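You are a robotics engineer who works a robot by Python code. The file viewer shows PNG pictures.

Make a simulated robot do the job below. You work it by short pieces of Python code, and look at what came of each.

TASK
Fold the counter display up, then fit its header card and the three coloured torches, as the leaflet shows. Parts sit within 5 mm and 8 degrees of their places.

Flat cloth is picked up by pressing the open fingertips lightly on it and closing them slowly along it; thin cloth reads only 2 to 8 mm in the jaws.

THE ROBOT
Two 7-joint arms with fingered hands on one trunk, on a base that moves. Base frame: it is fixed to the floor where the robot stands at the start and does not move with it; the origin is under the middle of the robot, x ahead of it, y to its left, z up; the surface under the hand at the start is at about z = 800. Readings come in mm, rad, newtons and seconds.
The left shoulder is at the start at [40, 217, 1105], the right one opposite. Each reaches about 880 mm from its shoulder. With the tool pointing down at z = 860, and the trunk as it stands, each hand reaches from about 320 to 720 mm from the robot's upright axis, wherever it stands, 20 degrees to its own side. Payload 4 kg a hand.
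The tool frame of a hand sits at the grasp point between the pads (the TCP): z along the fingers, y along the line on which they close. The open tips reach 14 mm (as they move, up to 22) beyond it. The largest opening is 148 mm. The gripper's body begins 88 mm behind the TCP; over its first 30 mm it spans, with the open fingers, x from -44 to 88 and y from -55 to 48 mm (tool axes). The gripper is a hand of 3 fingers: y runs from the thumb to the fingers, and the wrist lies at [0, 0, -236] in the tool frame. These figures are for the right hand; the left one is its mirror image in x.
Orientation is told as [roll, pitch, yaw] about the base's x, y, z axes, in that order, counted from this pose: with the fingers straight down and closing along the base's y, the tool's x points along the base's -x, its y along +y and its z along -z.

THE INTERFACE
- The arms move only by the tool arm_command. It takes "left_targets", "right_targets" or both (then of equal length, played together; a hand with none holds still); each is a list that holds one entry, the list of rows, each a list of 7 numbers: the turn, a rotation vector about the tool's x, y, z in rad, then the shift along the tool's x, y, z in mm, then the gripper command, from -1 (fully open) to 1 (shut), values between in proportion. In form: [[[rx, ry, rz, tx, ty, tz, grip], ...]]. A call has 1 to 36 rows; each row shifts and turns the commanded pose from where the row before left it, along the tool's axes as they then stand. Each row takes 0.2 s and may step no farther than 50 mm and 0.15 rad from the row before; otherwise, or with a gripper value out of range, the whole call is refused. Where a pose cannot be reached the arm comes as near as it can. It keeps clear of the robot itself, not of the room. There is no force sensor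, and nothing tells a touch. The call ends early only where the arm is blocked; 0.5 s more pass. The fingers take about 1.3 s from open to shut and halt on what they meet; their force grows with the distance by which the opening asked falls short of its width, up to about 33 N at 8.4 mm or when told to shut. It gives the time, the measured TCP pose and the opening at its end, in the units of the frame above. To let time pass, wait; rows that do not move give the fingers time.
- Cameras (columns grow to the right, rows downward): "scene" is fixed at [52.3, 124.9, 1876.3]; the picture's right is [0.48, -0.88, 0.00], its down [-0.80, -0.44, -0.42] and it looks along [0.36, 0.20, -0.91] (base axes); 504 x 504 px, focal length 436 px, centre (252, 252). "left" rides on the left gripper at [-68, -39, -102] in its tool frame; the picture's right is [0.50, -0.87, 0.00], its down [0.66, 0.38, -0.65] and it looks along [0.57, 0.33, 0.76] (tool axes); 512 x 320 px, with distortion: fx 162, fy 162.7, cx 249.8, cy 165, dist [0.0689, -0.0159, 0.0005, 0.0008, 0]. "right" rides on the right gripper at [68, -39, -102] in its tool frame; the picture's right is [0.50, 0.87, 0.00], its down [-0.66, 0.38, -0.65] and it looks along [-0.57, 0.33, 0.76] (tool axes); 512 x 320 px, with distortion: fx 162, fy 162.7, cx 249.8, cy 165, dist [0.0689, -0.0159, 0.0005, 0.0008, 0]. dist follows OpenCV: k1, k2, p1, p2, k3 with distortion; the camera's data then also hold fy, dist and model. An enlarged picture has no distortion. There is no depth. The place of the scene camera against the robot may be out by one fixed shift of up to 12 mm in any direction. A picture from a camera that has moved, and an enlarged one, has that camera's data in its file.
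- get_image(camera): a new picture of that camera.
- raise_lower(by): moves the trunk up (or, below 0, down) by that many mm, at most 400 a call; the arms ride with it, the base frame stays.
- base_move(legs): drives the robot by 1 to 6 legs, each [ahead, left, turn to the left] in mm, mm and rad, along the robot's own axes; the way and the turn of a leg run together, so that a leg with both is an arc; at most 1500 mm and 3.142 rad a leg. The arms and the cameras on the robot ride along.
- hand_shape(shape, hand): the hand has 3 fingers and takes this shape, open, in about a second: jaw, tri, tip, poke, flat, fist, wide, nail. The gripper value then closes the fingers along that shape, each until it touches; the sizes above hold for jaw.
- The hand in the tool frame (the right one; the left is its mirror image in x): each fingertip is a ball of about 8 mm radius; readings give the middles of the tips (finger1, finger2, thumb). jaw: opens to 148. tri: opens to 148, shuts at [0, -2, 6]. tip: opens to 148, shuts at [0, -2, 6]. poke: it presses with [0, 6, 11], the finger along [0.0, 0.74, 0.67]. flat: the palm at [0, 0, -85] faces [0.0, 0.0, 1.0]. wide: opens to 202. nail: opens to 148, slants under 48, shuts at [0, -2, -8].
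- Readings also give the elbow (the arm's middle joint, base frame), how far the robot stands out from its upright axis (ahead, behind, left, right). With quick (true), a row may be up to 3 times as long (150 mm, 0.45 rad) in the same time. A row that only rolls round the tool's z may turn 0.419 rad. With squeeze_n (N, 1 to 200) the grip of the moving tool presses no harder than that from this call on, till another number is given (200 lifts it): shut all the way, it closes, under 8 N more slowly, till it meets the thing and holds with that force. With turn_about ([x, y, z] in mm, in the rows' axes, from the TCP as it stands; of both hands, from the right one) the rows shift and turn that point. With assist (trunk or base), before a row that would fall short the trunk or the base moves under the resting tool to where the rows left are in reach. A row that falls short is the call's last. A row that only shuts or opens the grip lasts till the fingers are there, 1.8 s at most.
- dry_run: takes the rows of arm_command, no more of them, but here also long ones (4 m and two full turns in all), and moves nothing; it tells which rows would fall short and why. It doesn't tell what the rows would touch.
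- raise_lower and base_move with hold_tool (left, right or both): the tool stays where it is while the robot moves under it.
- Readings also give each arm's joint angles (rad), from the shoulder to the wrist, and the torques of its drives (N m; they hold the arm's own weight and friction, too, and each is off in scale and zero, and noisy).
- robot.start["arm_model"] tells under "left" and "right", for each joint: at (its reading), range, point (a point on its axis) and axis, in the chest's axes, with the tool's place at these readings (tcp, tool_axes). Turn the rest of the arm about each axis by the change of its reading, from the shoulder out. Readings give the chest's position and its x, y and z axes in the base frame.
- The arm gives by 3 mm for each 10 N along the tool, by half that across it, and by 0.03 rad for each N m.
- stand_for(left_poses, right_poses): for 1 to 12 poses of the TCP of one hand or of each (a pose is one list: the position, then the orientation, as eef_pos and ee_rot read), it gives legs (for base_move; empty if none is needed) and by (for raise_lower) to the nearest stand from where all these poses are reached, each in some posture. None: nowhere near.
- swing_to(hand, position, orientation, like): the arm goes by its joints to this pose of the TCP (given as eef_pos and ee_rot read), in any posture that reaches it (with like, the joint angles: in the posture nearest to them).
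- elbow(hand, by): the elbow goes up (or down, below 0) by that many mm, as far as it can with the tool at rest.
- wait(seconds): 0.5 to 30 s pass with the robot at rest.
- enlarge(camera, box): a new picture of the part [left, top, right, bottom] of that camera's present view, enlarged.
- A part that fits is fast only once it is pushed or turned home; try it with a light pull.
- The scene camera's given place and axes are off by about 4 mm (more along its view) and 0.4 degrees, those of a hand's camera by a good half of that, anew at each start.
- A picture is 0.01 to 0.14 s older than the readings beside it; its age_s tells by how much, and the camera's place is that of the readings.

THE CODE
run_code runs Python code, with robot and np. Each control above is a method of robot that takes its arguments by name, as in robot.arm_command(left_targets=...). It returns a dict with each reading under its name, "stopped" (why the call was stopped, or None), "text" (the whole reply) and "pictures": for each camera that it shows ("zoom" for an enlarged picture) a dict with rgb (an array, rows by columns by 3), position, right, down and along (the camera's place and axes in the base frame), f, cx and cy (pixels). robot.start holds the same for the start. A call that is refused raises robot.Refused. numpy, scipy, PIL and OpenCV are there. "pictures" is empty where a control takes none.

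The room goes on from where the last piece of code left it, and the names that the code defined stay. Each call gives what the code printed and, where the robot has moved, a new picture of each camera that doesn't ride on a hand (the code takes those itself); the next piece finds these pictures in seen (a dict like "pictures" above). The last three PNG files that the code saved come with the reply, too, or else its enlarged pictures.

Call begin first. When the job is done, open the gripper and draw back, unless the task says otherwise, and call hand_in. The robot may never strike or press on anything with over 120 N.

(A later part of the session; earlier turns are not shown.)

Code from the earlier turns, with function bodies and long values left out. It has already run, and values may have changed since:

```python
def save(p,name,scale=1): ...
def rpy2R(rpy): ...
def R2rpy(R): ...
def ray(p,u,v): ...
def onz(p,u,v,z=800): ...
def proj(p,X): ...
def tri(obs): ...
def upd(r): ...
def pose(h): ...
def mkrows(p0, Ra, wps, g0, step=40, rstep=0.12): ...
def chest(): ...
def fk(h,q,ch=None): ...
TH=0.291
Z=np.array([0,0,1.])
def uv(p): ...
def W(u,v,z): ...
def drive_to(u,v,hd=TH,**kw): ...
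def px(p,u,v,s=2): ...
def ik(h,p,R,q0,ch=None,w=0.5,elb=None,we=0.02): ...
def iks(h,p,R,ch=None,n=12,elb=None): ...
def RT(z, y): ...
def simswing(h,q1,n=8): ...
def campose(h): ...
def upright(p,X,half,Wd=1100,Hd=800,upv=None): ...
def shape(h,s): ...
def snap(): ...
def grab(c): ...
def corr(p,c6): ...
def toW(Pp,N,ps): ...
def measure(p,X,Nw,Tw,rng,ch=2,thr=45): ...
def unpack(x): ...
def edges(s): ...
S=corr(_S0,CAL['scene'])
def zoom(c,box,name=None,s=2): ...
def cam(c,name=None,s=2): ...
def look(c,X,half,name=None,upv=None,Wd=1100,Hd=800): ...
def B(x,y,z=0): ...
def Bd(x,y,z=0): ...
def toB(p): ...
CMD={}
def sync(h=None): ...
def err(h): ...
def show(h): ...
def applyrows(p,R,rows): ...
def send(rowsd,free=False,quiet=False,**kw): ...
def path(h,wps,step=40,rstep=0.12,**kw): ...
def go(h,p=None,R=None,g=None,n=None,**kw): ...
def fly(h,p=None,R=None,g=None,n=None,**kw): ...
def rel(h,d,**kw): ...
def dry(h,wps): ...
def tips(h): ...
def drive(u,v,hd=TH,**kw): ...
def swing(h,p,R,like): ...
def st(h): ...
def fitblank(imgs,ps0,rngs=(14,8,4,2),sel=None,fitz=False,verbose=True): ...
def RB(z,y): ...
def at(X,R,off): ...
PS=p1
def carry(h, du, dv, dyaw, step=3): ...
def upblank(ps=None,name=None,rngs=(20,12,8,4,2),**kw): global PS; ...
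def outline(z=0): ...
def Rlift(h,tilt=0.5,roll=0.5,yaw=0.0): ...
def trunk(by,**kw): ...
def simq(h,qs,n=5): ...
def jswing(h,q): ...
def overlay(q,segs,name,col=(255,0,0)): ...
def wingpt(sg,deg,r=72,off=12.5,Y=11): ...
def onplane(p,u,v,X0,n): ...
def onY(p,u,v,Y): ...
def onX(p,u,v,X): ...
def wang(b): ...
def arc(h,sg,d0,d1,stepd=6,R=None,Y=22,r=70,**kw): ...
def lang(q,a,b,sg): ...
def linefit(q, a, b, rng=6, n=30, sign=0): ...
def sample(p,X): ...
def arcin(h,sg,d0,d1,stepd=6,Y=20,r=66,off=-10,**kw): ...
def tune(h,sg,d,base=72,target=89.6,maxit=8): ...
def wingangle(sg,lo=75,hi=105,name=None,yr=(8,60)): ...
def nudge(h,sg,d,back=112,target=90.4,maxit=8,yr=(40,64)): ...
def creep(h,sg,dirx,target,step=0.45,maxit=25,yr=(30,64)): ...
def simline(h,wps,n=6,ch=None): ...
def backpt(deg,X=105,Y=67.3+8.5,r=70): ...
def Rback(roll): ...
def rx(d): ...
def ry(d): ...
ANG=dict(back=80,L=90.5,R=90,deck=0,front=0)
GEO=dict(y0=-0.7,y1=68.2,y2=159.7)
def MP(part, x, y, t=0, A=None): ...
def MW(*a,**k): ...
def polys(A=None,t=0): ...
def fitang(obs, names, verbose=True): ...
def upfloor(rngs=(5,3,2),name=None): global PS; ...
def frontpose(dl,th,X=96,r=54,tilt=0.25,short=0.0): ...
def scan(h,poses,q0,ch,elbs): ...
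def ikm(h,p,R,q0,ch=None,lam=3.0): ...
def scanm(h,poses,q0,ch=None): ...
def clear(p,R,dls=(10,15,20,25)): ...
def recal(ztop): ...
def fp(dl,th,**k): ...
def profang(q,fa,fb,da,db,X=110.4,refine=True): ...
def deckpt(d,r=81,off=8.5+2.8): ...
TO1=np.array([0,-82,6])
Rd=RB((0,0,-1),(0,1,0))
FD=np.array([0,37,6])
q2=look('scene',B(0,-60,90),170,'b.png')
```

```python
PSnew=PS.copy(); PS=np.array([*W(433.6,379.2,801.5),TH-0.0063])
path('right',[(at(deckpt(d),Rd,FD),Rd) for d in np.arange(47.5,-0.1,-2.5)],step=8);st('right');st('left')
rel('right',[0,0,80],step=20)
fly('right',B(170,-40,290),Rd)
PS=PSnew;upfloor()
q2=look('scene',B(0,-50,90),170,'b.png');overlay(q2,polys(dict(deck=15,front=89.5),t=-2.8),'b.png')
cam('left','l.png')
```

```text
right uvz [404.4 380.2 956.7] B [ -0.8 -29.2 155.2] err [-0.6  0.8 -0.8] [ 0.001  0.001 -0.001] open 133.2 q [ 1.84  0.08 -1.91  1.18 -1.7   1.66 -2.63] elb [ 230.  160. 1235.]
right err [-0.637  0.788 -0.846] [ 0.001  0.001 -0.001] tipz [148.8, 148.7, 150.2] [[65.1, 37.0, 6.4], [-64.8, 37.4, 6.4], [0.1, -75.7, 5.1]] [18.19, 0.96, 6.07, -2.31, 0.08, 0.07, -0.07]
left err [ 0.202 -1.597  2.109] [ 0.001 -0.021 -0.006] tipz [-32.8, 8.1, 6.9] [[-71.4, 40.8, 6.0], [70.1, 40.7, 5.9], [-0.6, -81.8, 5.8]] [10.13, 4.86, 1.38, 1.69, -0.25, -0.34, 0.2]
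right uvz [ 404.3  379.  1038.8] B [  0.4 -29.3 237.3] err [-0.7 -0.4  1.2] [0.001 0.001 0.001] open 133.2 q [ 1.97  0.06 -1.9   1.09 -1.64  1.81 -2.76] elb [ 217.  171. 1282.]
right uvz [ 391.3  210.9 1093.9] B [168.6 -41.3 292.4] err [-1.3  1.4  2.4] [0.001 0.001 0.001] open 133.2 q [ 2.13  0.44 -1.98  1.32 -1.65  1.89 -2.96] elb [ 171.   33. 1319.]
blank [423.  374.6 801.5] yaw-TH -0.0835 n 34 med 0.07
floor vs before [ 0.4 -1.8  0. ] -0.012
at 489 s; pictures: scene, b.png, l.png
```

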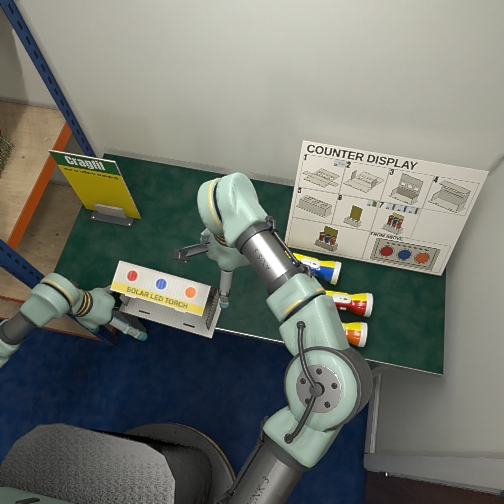

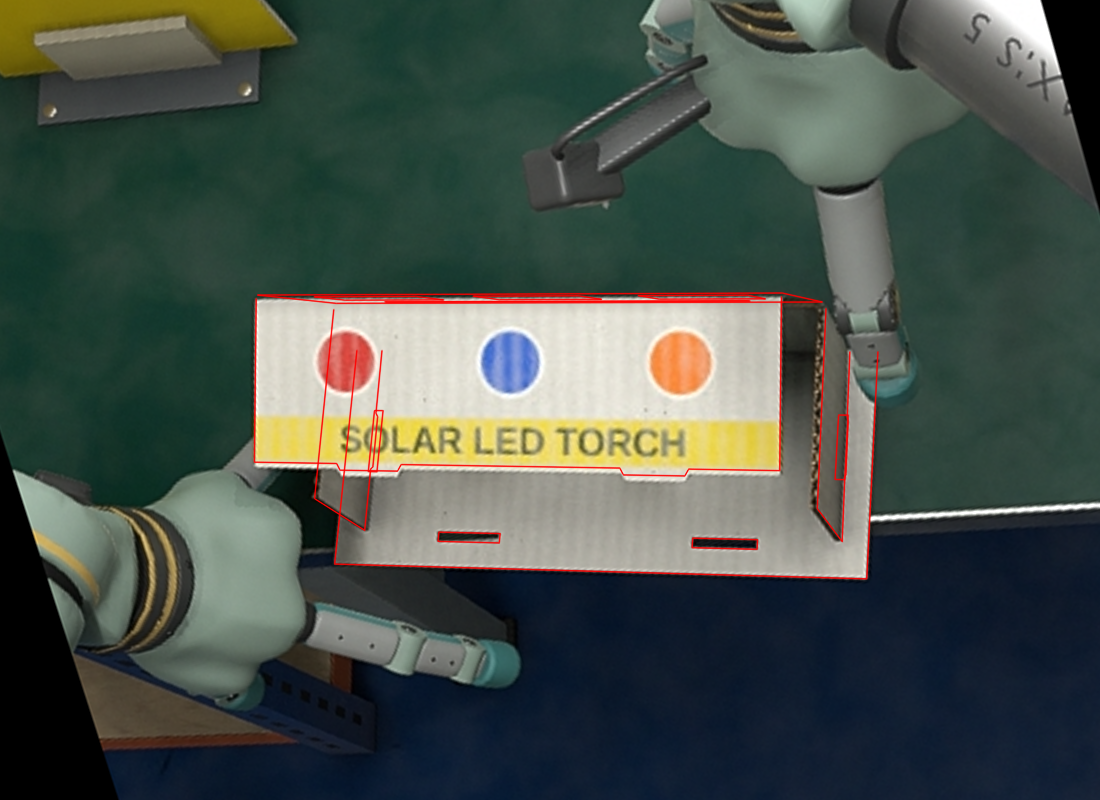

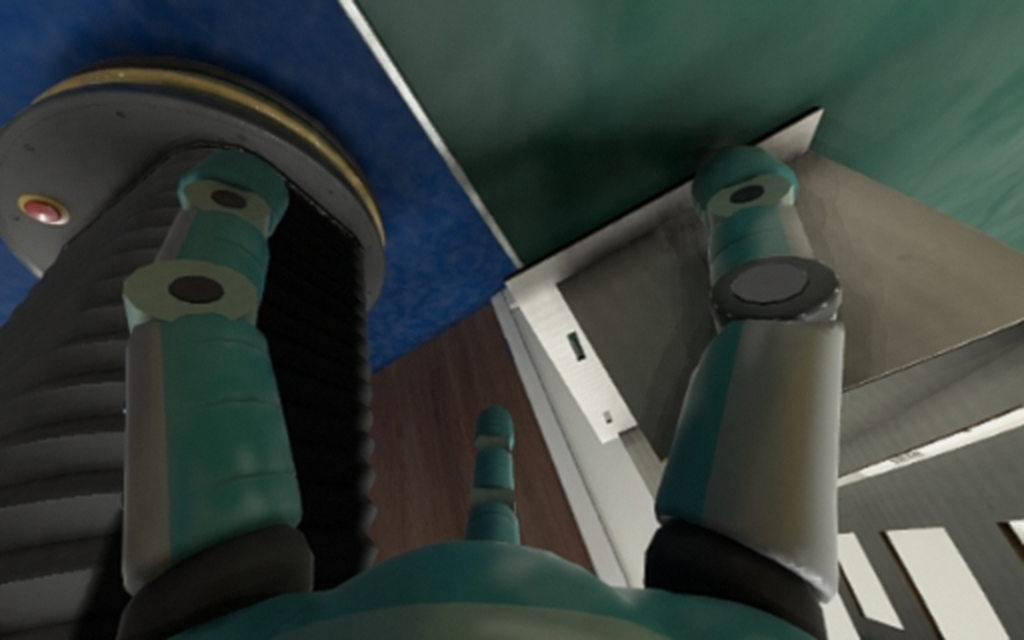

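```python
rel('left',Bd(-1,0,8),step=2,quiet=True)
path('left',[(CMD['left'][0]+Bd(-30,0,30),None),(CMD['left'][0]+Bd(-100,-30,80),None)],free=True,step=20)
upfloor()
Rp=RT((0.25,0,-1),(1,0,0));FO=np.array([0,37,6])
wp=[(W(240,230,1080),RT((0.1,0,-1),(1,0,0))),(at(W(280,300,950),Rp,FO),Rp),(at(W(285,375,900),Rp,FO),Rp),(at(W(290,375,801),Rp,FO),Rp)]
print(dry('right',wp))
path('right',wp[:3],free=True,step=30)
fly('right',*wp[3],step=20)
print([np.round(toB(t),1) for t in tips('right')],[np.round(uv(t),1) for t in tips('right')])
cam('right','r.png')
```

```text
left uvz [294.  601.8 887.6] B [-215.7 -147.4   86.1] err [-1.3  0.2  0.4] [ 0.004 -0.003  0.001] open 147.7 q [ 0.79  0.79 -0.58  2.06  2.1  -2.25 -1.37] elb [ 84. 843. 976.]
blank [422.9 374.6 801.5] yaw-TH -0.0831 n 34 med 0.08
floor vs before [-0.  -0.1  0. ] 0.0004
every row is in reach
right uvz [246.9 376.  896.1] B [  13.3 -175.5   94.6] err [-0.7  1.  -0.8] [0.001 0.006 0.003] open 133.2 q [ 1.81  0.2  -1.92  2.1  -2.2   1.51 -1.66] elb [ 232.  121. 1228.]
right uvz [255.5 375.2 797.1] B [  13.4 -166.9   -4.4] err [ 2.8  0.2 -0.7] [-0.003 -0.     0.001] open 133.2 q [ 1.62  0.16 -2.06  2.02 -2.41  1.42 -1.57] elb [ 238.  128. 1155.]
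[array([ -54.6, -135. ,   -1.8]), array([  74.8, -123.8,   -1.3]), array([  19.7, -237.3,  -28.1])] [array([292.9, 440.3, 799.7]), array([293.4, 310.4, 800.2]), array([184.8, 374.7, 773.4])]
at 499 s; pictures: scene, r.png
```

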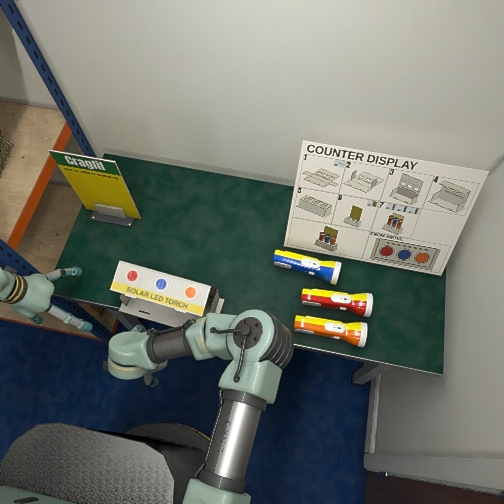

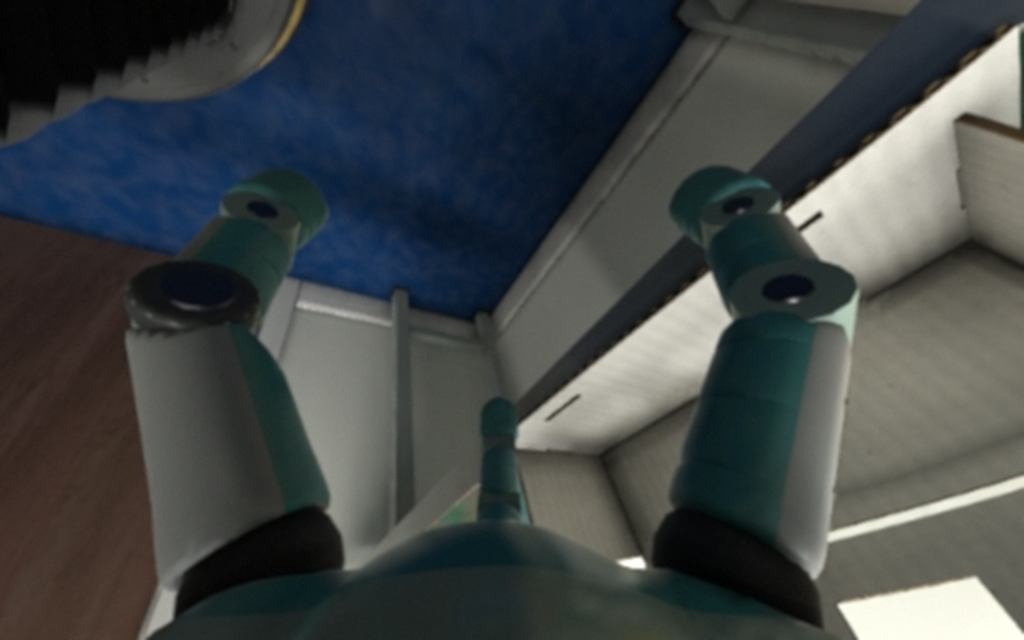

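```python
go('right',at(W(323,370,801),Rp,FO),step=3)
print([np.round(uv(t),1) for t in tips('right')])
rel('right',W(-5,0,0),quiet=True)
go('right',at(W(317,370,808.2),Rp,FO),step=3,quiet=True)
print([np.round(uv(t),1) for t in tips('right')])
go('right',at(W(355,370,807.6),Rp,FO),step=2.5,quiet=True);st('right')
print([np.round(uv(t),1) for t in tips('right')])
cam('right','r.png')
rel('right',W(-8,0,0),quiet=True,step=4)
rel('right',W(-50,0,60),step=20)
fly('right',W(250,200,1060),RT((0.1,0,-1),(1,0,0)))
q2=look('scene',B(0,-30,90),170,'b.png')
```

```text
right uvz [286.  368.1 797. ] B [  17.9 -135.9   -4.5] err [ 0.4 -1.9 -0.8] [-0.001 -0.002  0.001] open 133.2 q [ 1.62  0.19 -2.05  1.92 -2.36  1.38 -1.68] elb [ 236.  119. 1157.]
[array([323.4, 433.3, 799.7]), array([324. , 303.4, 800.1]), array([215.4, 367.6, 773.1])]
[array([318.4, 435. , 806.3]), array([318.9, 305.1, 806.7]), array([210.4, 369.4, 779.7])]
right err [ 0.928 -0.255  2.556] [ 0.003 -0.005  0.002] tipz [8.9, 8.4, -19.2] [[64.4, 37.0, 6.1], [-64.8, 37.4, 6.4], [-0.4, -75.0, 6.3]] [15.58, 0.83, 6.24, -1.35, -0.26, -0.11, -0.09]
[array([355.8, 434.2, 810.4]), array([356.6, 305. , 809.9]), array([247.5, 369.2, 782.3])]
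right uvz [261.2 368.5 863.4] B [  19.5 -160.6   61.9] err [ 1.6 -1.5 -1.1] [ 0.001 -0.006 -0.001] open 132.3 q [ 1.76  0.21 -1.98  2.07 -2.27  1.46 -1.64] elb [ 234.  112. 1205.]
right uvz [ 249.2  197.9 1060.5] B [ 190.5 -158.5  259. ] err [-0.8 -2.1  0.5] [ 0.006  0.001 -0.   ] open 132.3 q [ 2.21  0.73 -1.88  2.1  -1.72  1.71 -2.38] elb [ 116.  -57. 1314.]
at 511 s; pictures: scene, r.png, b.png
```

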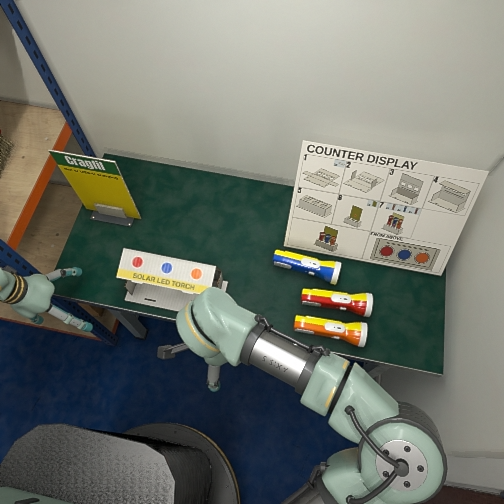

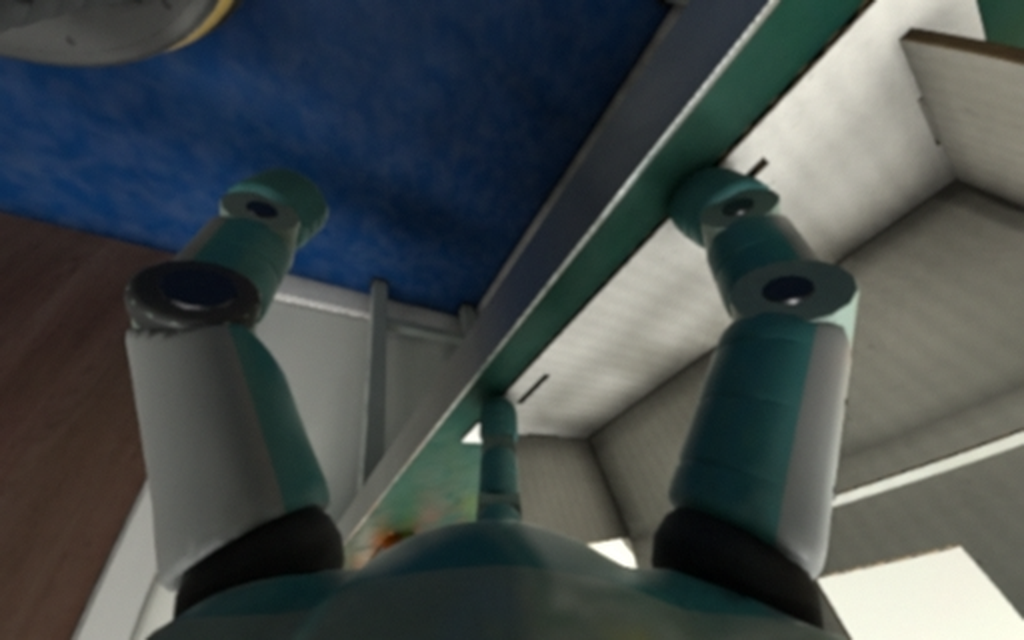

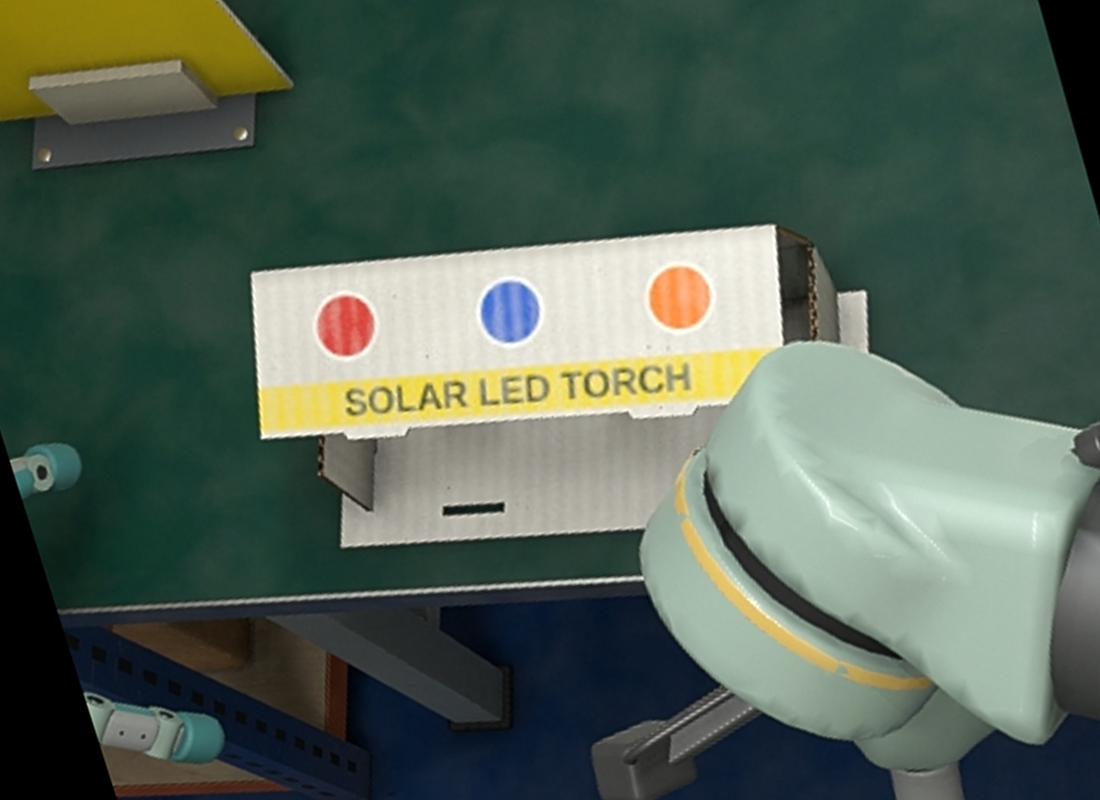

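```python
fly('right',W(330,130,1080),RT((0.1,0,-1),(1,0,0)))
print(uv(onz(q2,341,547,801.5)),uv(onz(q2,867,291,801.5)))
PS=np.array([*W(466,372,801.5),TH]);upfloor(rngs=(20,12,6,3,2))
RmL=RB((0.78,0.12,-1),(0,-1,0))
pt=at(B(-120.5,-50,9),RmL,TO1)
for k,o in dict(palmcorner=[44,-55,-88],palm2=[44,48,-88],cam=[-68,-39,-102],f1=[-71,41,6],f2=[71,41,6],k1=[-53,30,-42],wrist=[0,0,-236]).items(): print(k,np.round(toB(pt+RmL@np.array(o,float))),np.round(uv(pt+RmL@np.array(o,float))))
simline('left',[(pt+Bd(-30,0,60),RmL),(pt,RmL)])
fly('left',pt+Bd(-40,-10,70),RmL,step=25)
fly('left',pt+Bd(-4,0,12),RmL,step=12)
print([np.round(toB(t),1) for t in tips('left')])
cam('left','l.png')
q=look('scene',B(-80,-60,60),170,'b.png')
```

```text
right uvz [ 330.2  129.7 1080.5] B [251.8 -72.1 279. ] err [ 0.2 -0.3  0.5] [-0.002 -0.002  0.002] open 132.3 q [ 2.23  0.76 -2.    1.76 -1.74  1.78 -2.8 ] elb [ 105.  -68. 1313.]
[357.597 502.424 801.5  ] [460.939 252.423 801.5  ]
blank [462.8 377.3 801.5] yaw-TH -0.0038 n 33 med 0.03
floor vs before [-5.3 -3.2  0. ] -0.0038
palmcorner [-142.  -86.  108.] [378. 519. 909.]
palm2 [-136. -188.  100.] [275. 514. 902.]
cam [-238. -103.   49.] [361. 615. 850.]
f1 [-169. -172.  -44.] [291. 547. 758.]
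f2 [ -57. -172.   44.] [291. 435. 845.]
k1 [-185. -166.    6.] [297. 563. 807.]
wrist [-264. -154.  193.] [309. 642. 994.]
[ 0.65  0.55 -0.36  1.81  2.04 -2.1  -1.68] res 0.0 elb [ 91. 774. 913.]
[ 0.54  0.42 -0.33  1.76  1.85 -2.05 -1.8 ] res 0.0 elb [ 74. 734. 875.]
left uvz [323.1 535.1 880. ] B [-157.3 -140.3   78.5] err [ 1.9 -2.2  0.9] [-0.003  0.002 -0.004] open 147.7 q [ 0.65  0.59 -0.36  1.86  2.09 -2.09 -1.64] elb [ 85. 788. 920.]
left uvz [331.  500.3 820.5] B [-122.4 -132.2   19. ] err [-0.  -1.  -0.6] [ 0.    -0.001 -0.001] open 147.7 q [ 0.56  0.44 -0.34  1.78  1.89 -2.07 -1.76] elb [ 77. 745. 883.]
[array([-172.8, -172.1,  -32.7]), array([ -61.2, -172.3,   54.4]), array([-124. ,  -50.2,   20.3])]
at 516 s; pictures: scene, l.png, b.png
```

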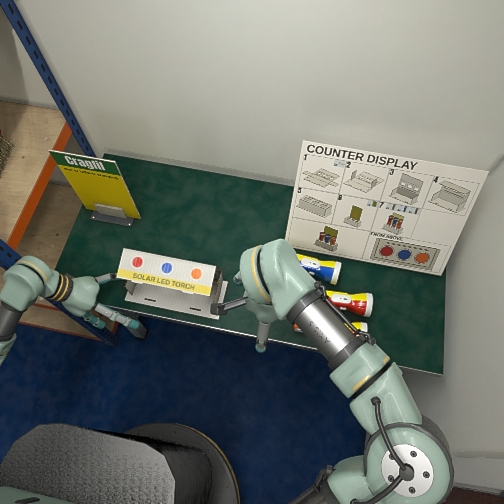

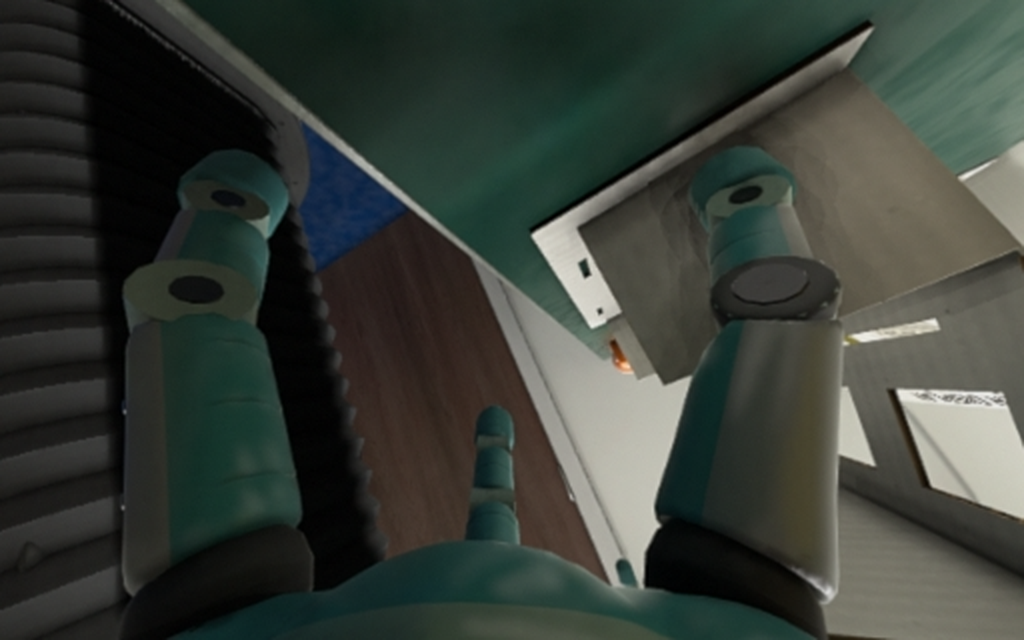

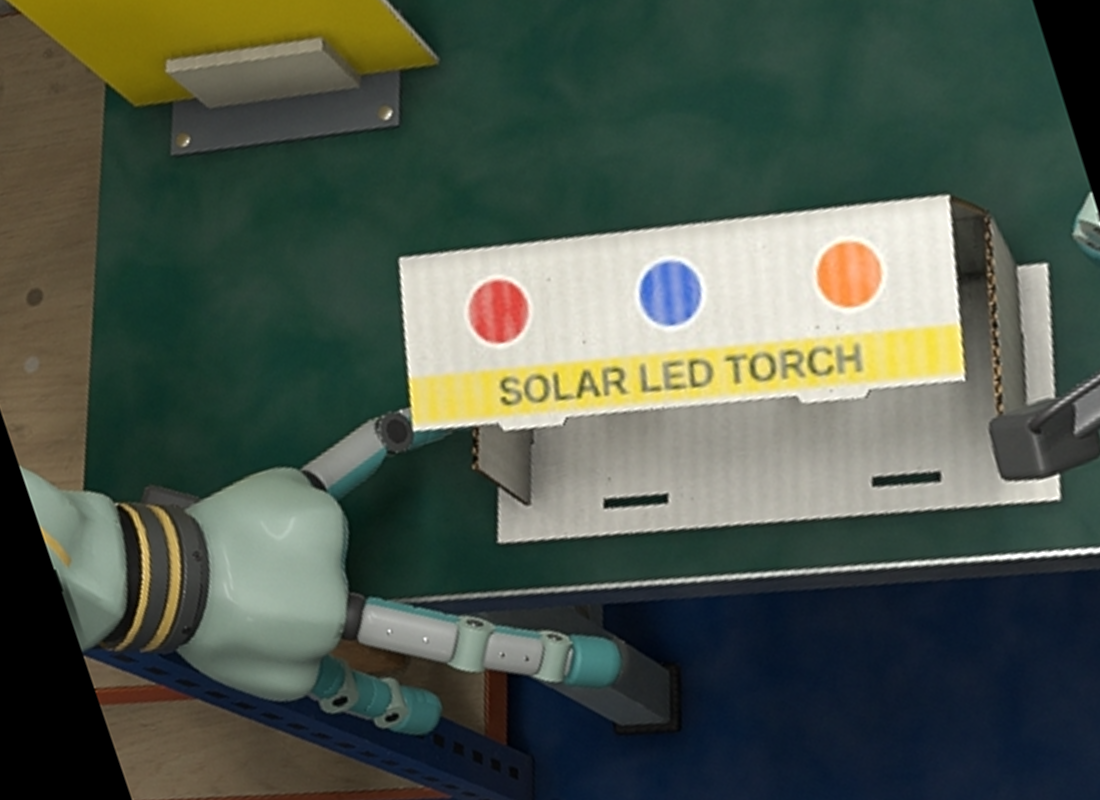

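```python
ANG.update(deck=16,front=89)
fitang([(q,'front',-110.4,159.7,-2.8,399,258),(q,'front',110.4,159.7,-2.8,949,196),(q,'front',-110.4,227.7,-2.8,413,430),(q,'front',110.4,227.7,-2.8,965,380)],['deck','front'])
rel('left',Bd(3.3,0,-7),step=2,quiet=True);st('left')
for dz in (-3,-2,-2,-2.5):
    rel('left',[0,0,dz],quiet=True,step=2);st('left')
print(toB(tips('left')[2]))
Rd=RB((0,0,-1),(0,1,0));FD=np.array([0,37,6])
path('right',[(at(deckpt(8)+Z*110+Bd(120,0),Rd,FD),Rd),(at(deckpt(8)+Z*70,Rd,FD),Rd)],free=True,step=30)
fly('right',at(deckpt(9),Rd,FD),Rd,step=12)
path('right',[(at(deckpt(d),Rd,FD),Rd) for d in np.arange(10,46,2.5)],step=8);st('right');st('left')
upfloor(name='a.png')
cam('right','r.png');cam('left','l.png')
```

```text
{'back': 90.3, 'L': 90.2, 'R': 89.4, 'deck': 15.48, 'front': 90.05} [-0.1  1.6 -0.6  0.8  0.1 -0.6 -0.3 -1.6]
left err [-0.102  1.285 -0.372] [-0.003  0.001 -0.003] tipz [-39.8, 47.6, 13.1] [[-71.4, 40.8, 6.0], [70.1, 40.7, 5.9], [-0.6, -81.8, 5.8]] [13.25, 4.93, 2.49, 5.35, 0.28, 0.42, -0.09]
left err [ 0.732 -0.113 -1.072] [-0.002  0.002 -0.002] tipz [-43.4, 43.9, 9.4] [[-71.4, 40.8, 6.0], [70.1, 40.7, 5.9], [-0.6, -81.8, 5.8]] [12.87, 4.04, 2.59, 4.56, 0.22, 0.51, -0.08]
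left err [ 0.741 -0.429  0.728] [-0.002  0.    -0.001] tipz [-43.7, 43.6, 9.3] [[-71.4, 40.8, 6.0], [70.1, 40.7, 5.9], [-0.6, -81.8, 5.8]] [12.77, 3.7, 2.3, 4.96, 0.19, 0.47, -0.06]
left err [-1.088 -0.612 -0.072] [-0.003 -0.006  0.001] tipz [-46.8, 40.6, 7.5] [[-71.4, 40.8, 6.0], [70.1, 40.7, 5.9], [0.6, -82.4, 6.2]] [11.62, 3.91, 1.83, 4.6, -0.05, 0.2, 0.12]
left err [ 1.134 -0.86   2.328] [-0.004 -0.017 -0.001] tipz [-47.3, 40.2, 7.9] [[-71.4, 40.8, 6.0], [70.1, 40.7, 5.9], [0.1, -82.0, 6.3]] [10.23, 3.9, 1.01, 3.41, -0.37, -0.02, 0.18]
[-119.616  -48.867    7.869]
right uvz [ 425.   376.3 1026.3] B [  1.2 -37.7 224.8] err [ 2.2 -1.2 -1.8] [-0.002  0.002  0.004] open 132.3 q [ 1.94  0.03 -1.94  0.99 -1.64  1.81 -2.83] elb [ 219.  180. 1272.]
right uvz [419.2 377.2 958.2] B [  0.3 -43.5 156.7] err [-2.2 -0.3  0.2] [-0.002  0.002  0.002] open 132.3 q [ 1.83  0.05 -1.94  1.09 -1.68  1.67 -2.7 ] elb [ 234.  172. 1239.]
right uvz [376.2 378.  941.6] B [ -0.3 -86.6 140.1] err [2.1 0.3 1.1] [ 0.001 -0.008 -0.01 ] open 133.6 q [ 1.83  0.13 -1.91  1.36 -1.73  1.59 -2.45] elb [ 228.  140. 1234.]
right err [2.052 0.322 1.086] [ 0.001 -0.008 -0.01 ] tipz [134.4, 134.5, 133.6] [[64.9, 37.9, 6.1], [-65.6, 37.2, 5.8], [1.1, -75.4, 5.9]] [16.19, -0.23, 6.4, -0.9, 0.81, 0.44, -0.24]
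left err [ 0.952 -1.119  2.428] [-0.005 -0.02  -0.005] tipz [-47.4, 40.2, 8.0] [[-71.4, 40.8, 6.0], [70.1, 40.7, 5.9], [0.2, -82.3, 6.6]] [10.01, 5.13, 0.61, 2.94, -0.45, -0.33, 0.29]
blank [459.4 375.2 801.5] yaw-TH -0.031 n 22 med 0.05
floor vs before [ 2.1 -3.4  0. ] -0.0271
at 529 s; pictures: scene, a.png, r.png, l.png
```

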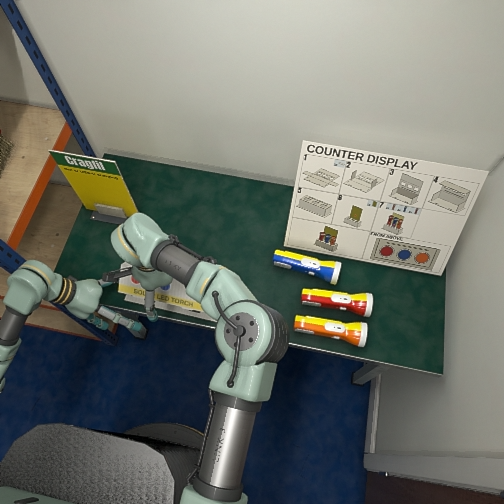

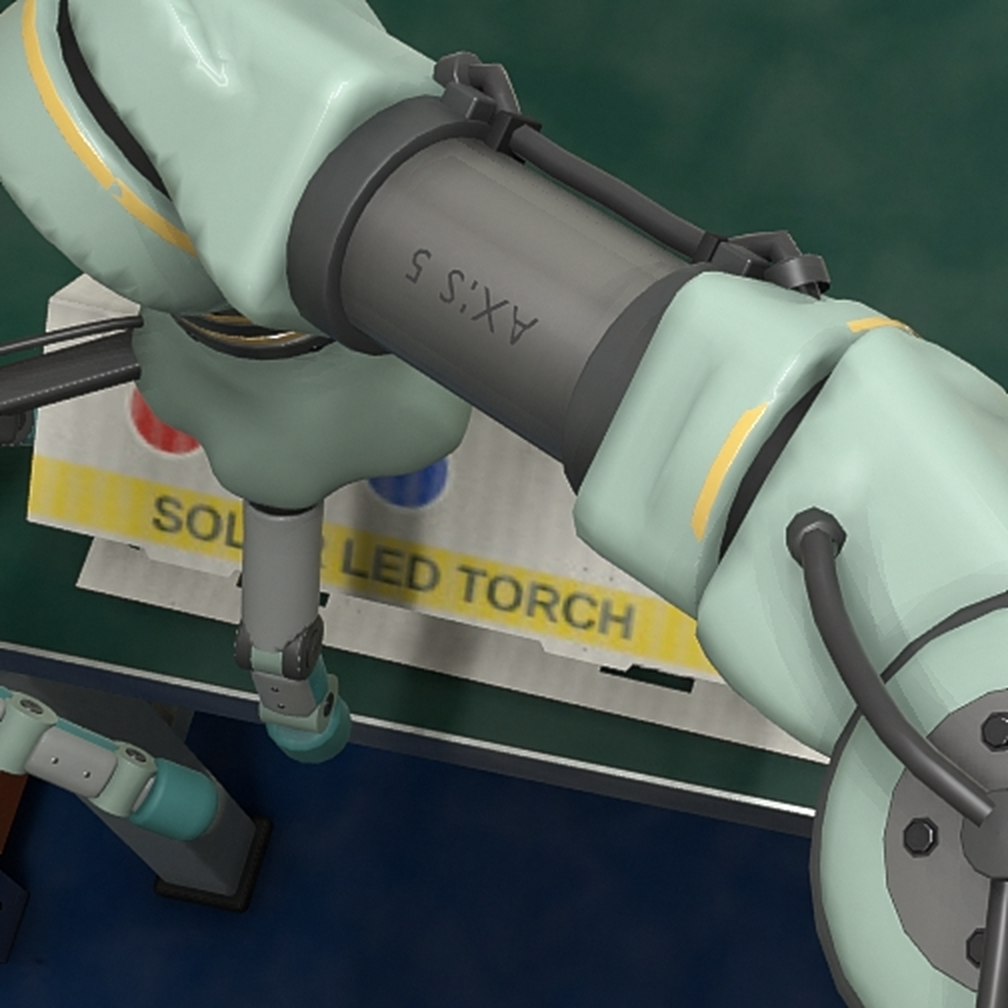

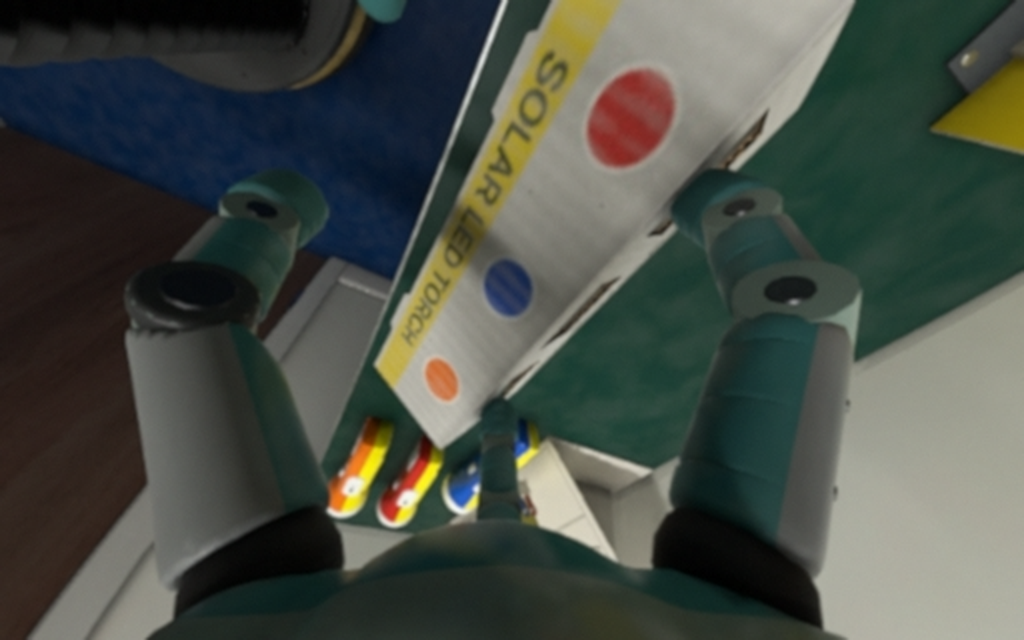

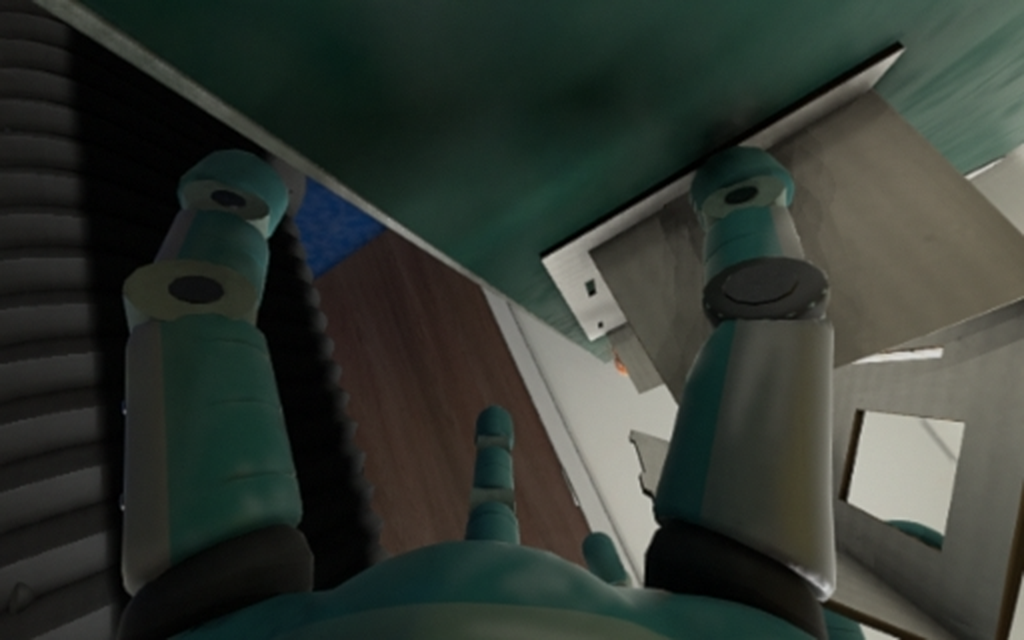

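```python
Rd=RB((0,0,-1),(0.012,1,0))
path('right',[(at(deckpt(d),Rd,FD),Rd) for d in np.arange(45,63,2.5)],step=8);st('right');st('left')
p0=PS.copy();upfloor()
if np.linalg.norm(PS[:2]-p0[:2])<4:
    Rd=RB((0,0,-1),(0.006,1,0))
    path('right',[(at(deckpt(d),Rd,FD),Rd) for d in np.arange(65,80.1,2.5)],step=8);st('right');st('left')
    upfloor()
qa=look('left',B(-110,-92,15),35,'a.png')
qb=look('right',B(-60,-92,5),35,'b.png')
qc=look('scene',B(0,-92,20),110,'c.png')
```

```text
right uvz [355.  379.1 922.8] B [  -0.6 -104.5  121.3] err [1.1 0.1 0.5] [ 0.003 -0.01  -0.009] open 133.0 q [ 1.81  0.16 -1.91  1.47 -1.76  1.54 -2.31] elb [ 231.  134. 1229.]
right err [1.109 0.135 0.47 ] [ 0.003 -0.01  -0.009] tipz [116.3, 115.7, 114.6] [[65.5, 37.1, 5.6], [-64.2, 37.2, 5.8], [1.1, -75.4, 5.9]] [16.05, 0.35, 7.03, -0.05, 0.73, 0.3, -0.19]
left err [ 0.129 -1.081  2.128] [-0.006 -0.02  -0.006] tipz [-47.7, 40.0, 7.7] [[-71.4, 40.8, 6.0], [70.1, 40.7, 5.9], [0.2, -82.3, 6.6]] [9.94, 5.88, 1.68, 2.96, -0.62, -0.39, 0.39]
blank [454.8 375.4 801.5] yaw-TH -0.0687 n 13 med 0.01
floor vs before [ 0.  -4.6  0. ] -0.0378
at 531 s; pictures: scene, a.png, b.png, c.png
```

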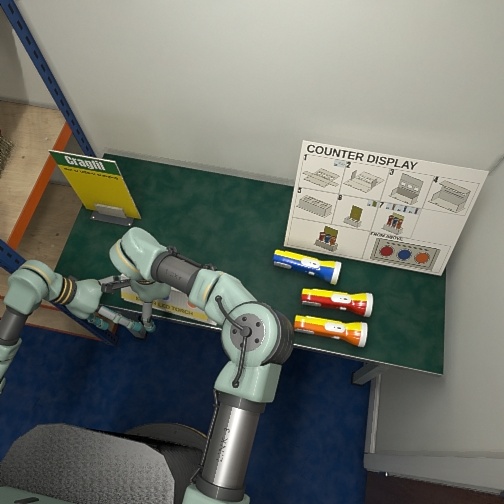

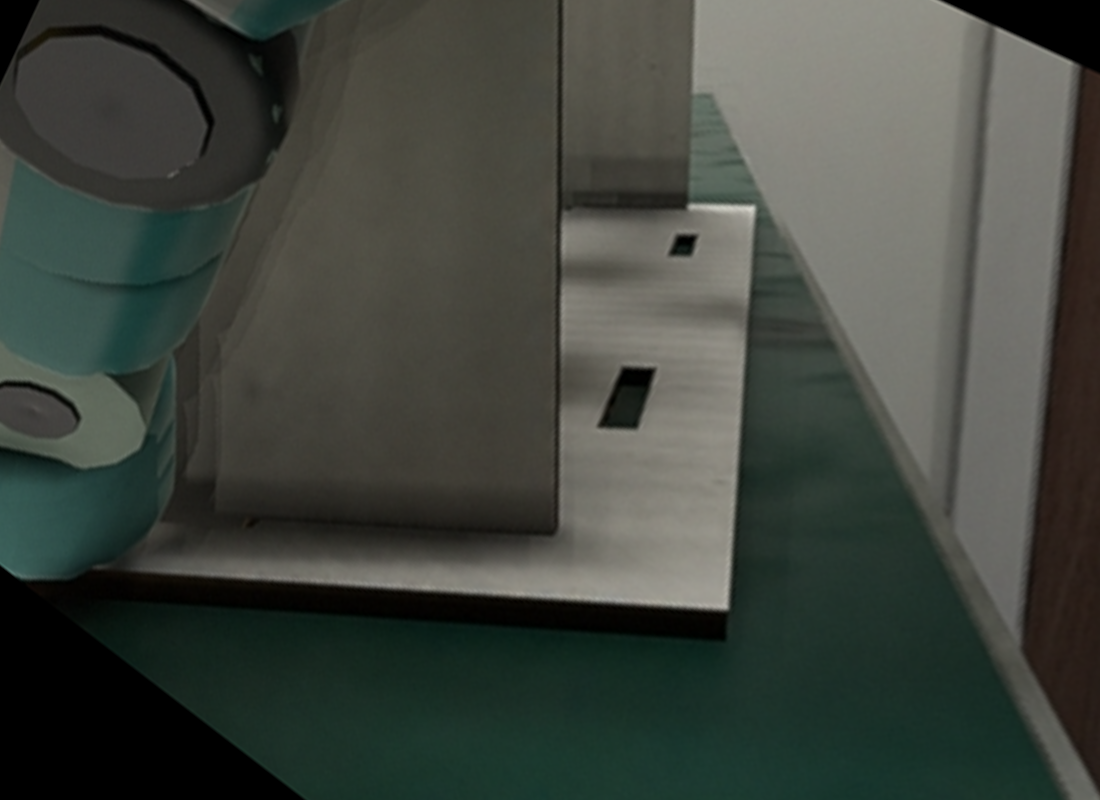

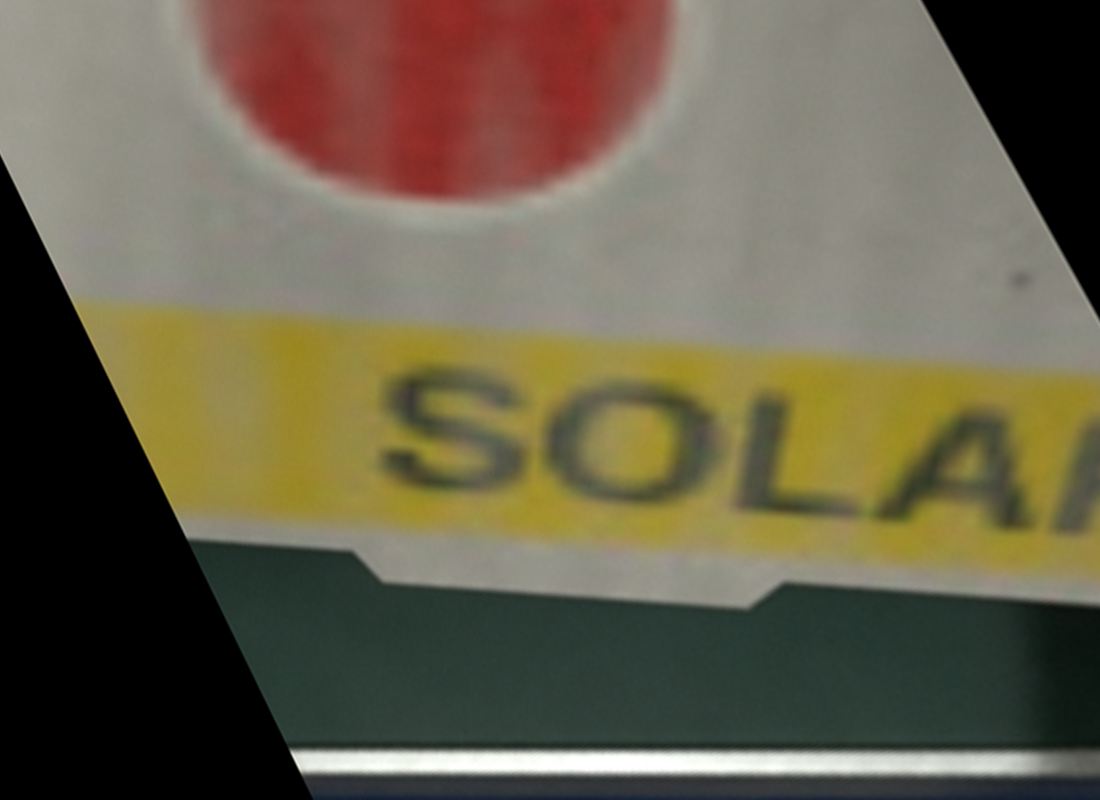

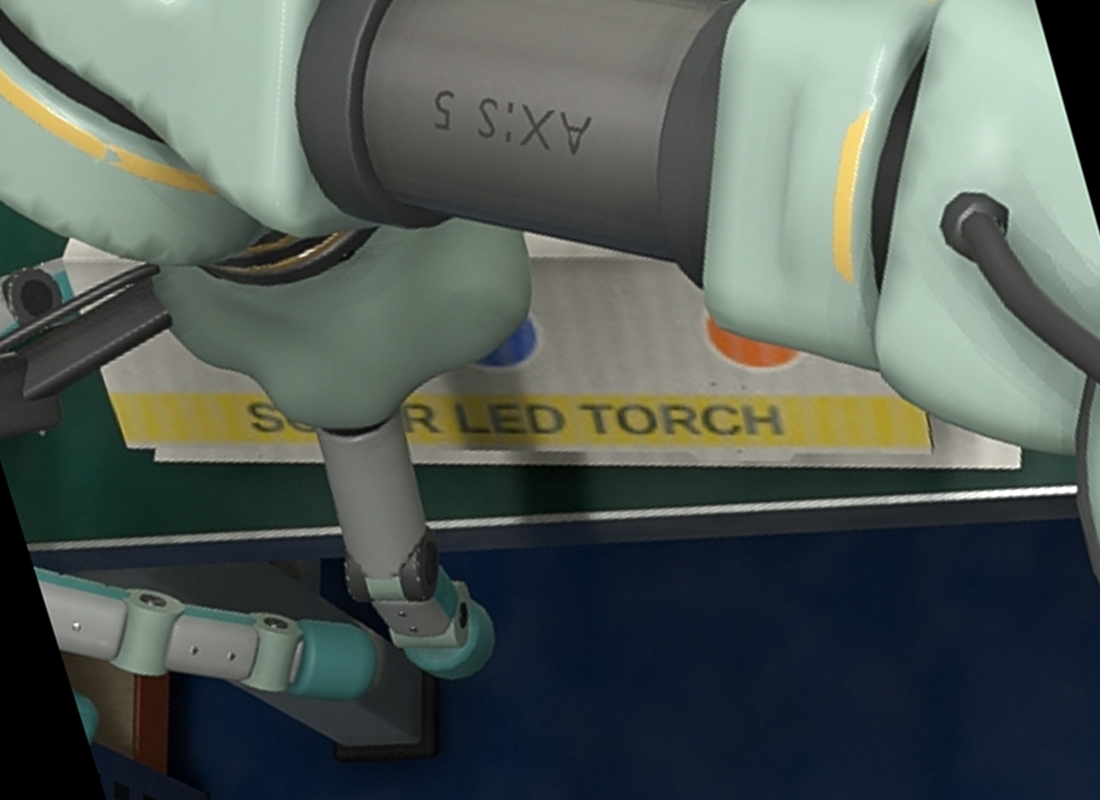

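```python
import inspect
print(PS, ANG, GEO)
print(st('left')); print(st('right'))
```

```text
[327.991 490.076 801.5     0.222] {'back': 90.3, 'L': 90.2, 'R': 89.4, 'deck': 15.484058105643932, 'front': 90.04765714007002} {'y0': -0.7, 'y1': 68.2, 'y2': 159.7}
left err [ 0.129 -1.081  2.128] [-0.006 -0.02  -0.006] tipz [-47.7, 40.0, 7.7] [[-71.4, 40.8, 6.0], [70.1, 40.7, 5.9], [0.2, -82.3, 6.6]] [9.94, 5.88, 1.68, 2.96, -0.62, -0.39, 0.39]
None
right err [1.109 0.135 0.47 ] [ 0.003 -0.01  -0.009] tipz [116.3, 115.7, 114.6] [[65.5, 37.1, 5.6], [-64.2, 37.2, 5.8], [1.1, -75.4, 5.9]] [16.05, 0.35, 7.03, -0.05, 0.73, 0.3, -0.19]
None
at 531 s; pictures: none, as the robot has not moved
```

```python
S=cam('scene') if 'scene' not in seen else S
z=upfloor(name='s.png')
print(uv(PS[:3]),PS[3]-TH)
q=look('left',B(-110,-80,40),70,'l.png')
q2=look('right',B(0,-90,30),130,'r.png')
for h in('left','right'):
    p,R=pose(h); print(h,np.round(toB(p),1),[np.round(toB(p+R@np.array(t)),1) for t in ([65,37,6],[-65,37,6],[0,-82,6])])
for d in (55,60,65,70,80,90): print(d,np.round(toB(deckpt(d)),1))
```

```text
blank [454.8 375.4 801.5] yaw-TH -0.0688 n 13 med 0.01
floor vs before [-0. -0.  0.] -0.0001
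[454.802 375.375 801.5  ] -0.06877898247285175
left [-112.3 -131.7    5. ] [array([ -53.3, -165.2,   37.1]), array([-155.3, -169.6,  -43.4]), array([-118.2,  -49.7,    8. ])]
right [  3.2 -99.8 121.3] [array([-62.5, -63.9, 115.9]), array([ 67.5, -61.7, 115.5]), array([   4.5, -181.8,  114.5])]
55 [  0.  -62.  123.2]
60 [  0.  -66.5 117.7]
65 [  0.  -70.5 111.8]
70 [  0.  -74.  105.6]
80 [  0.  -79.2  92.4]
90 [  0.  -82.1  78.5]
at 531 s; pictures: s.png, l.png, r.png
```

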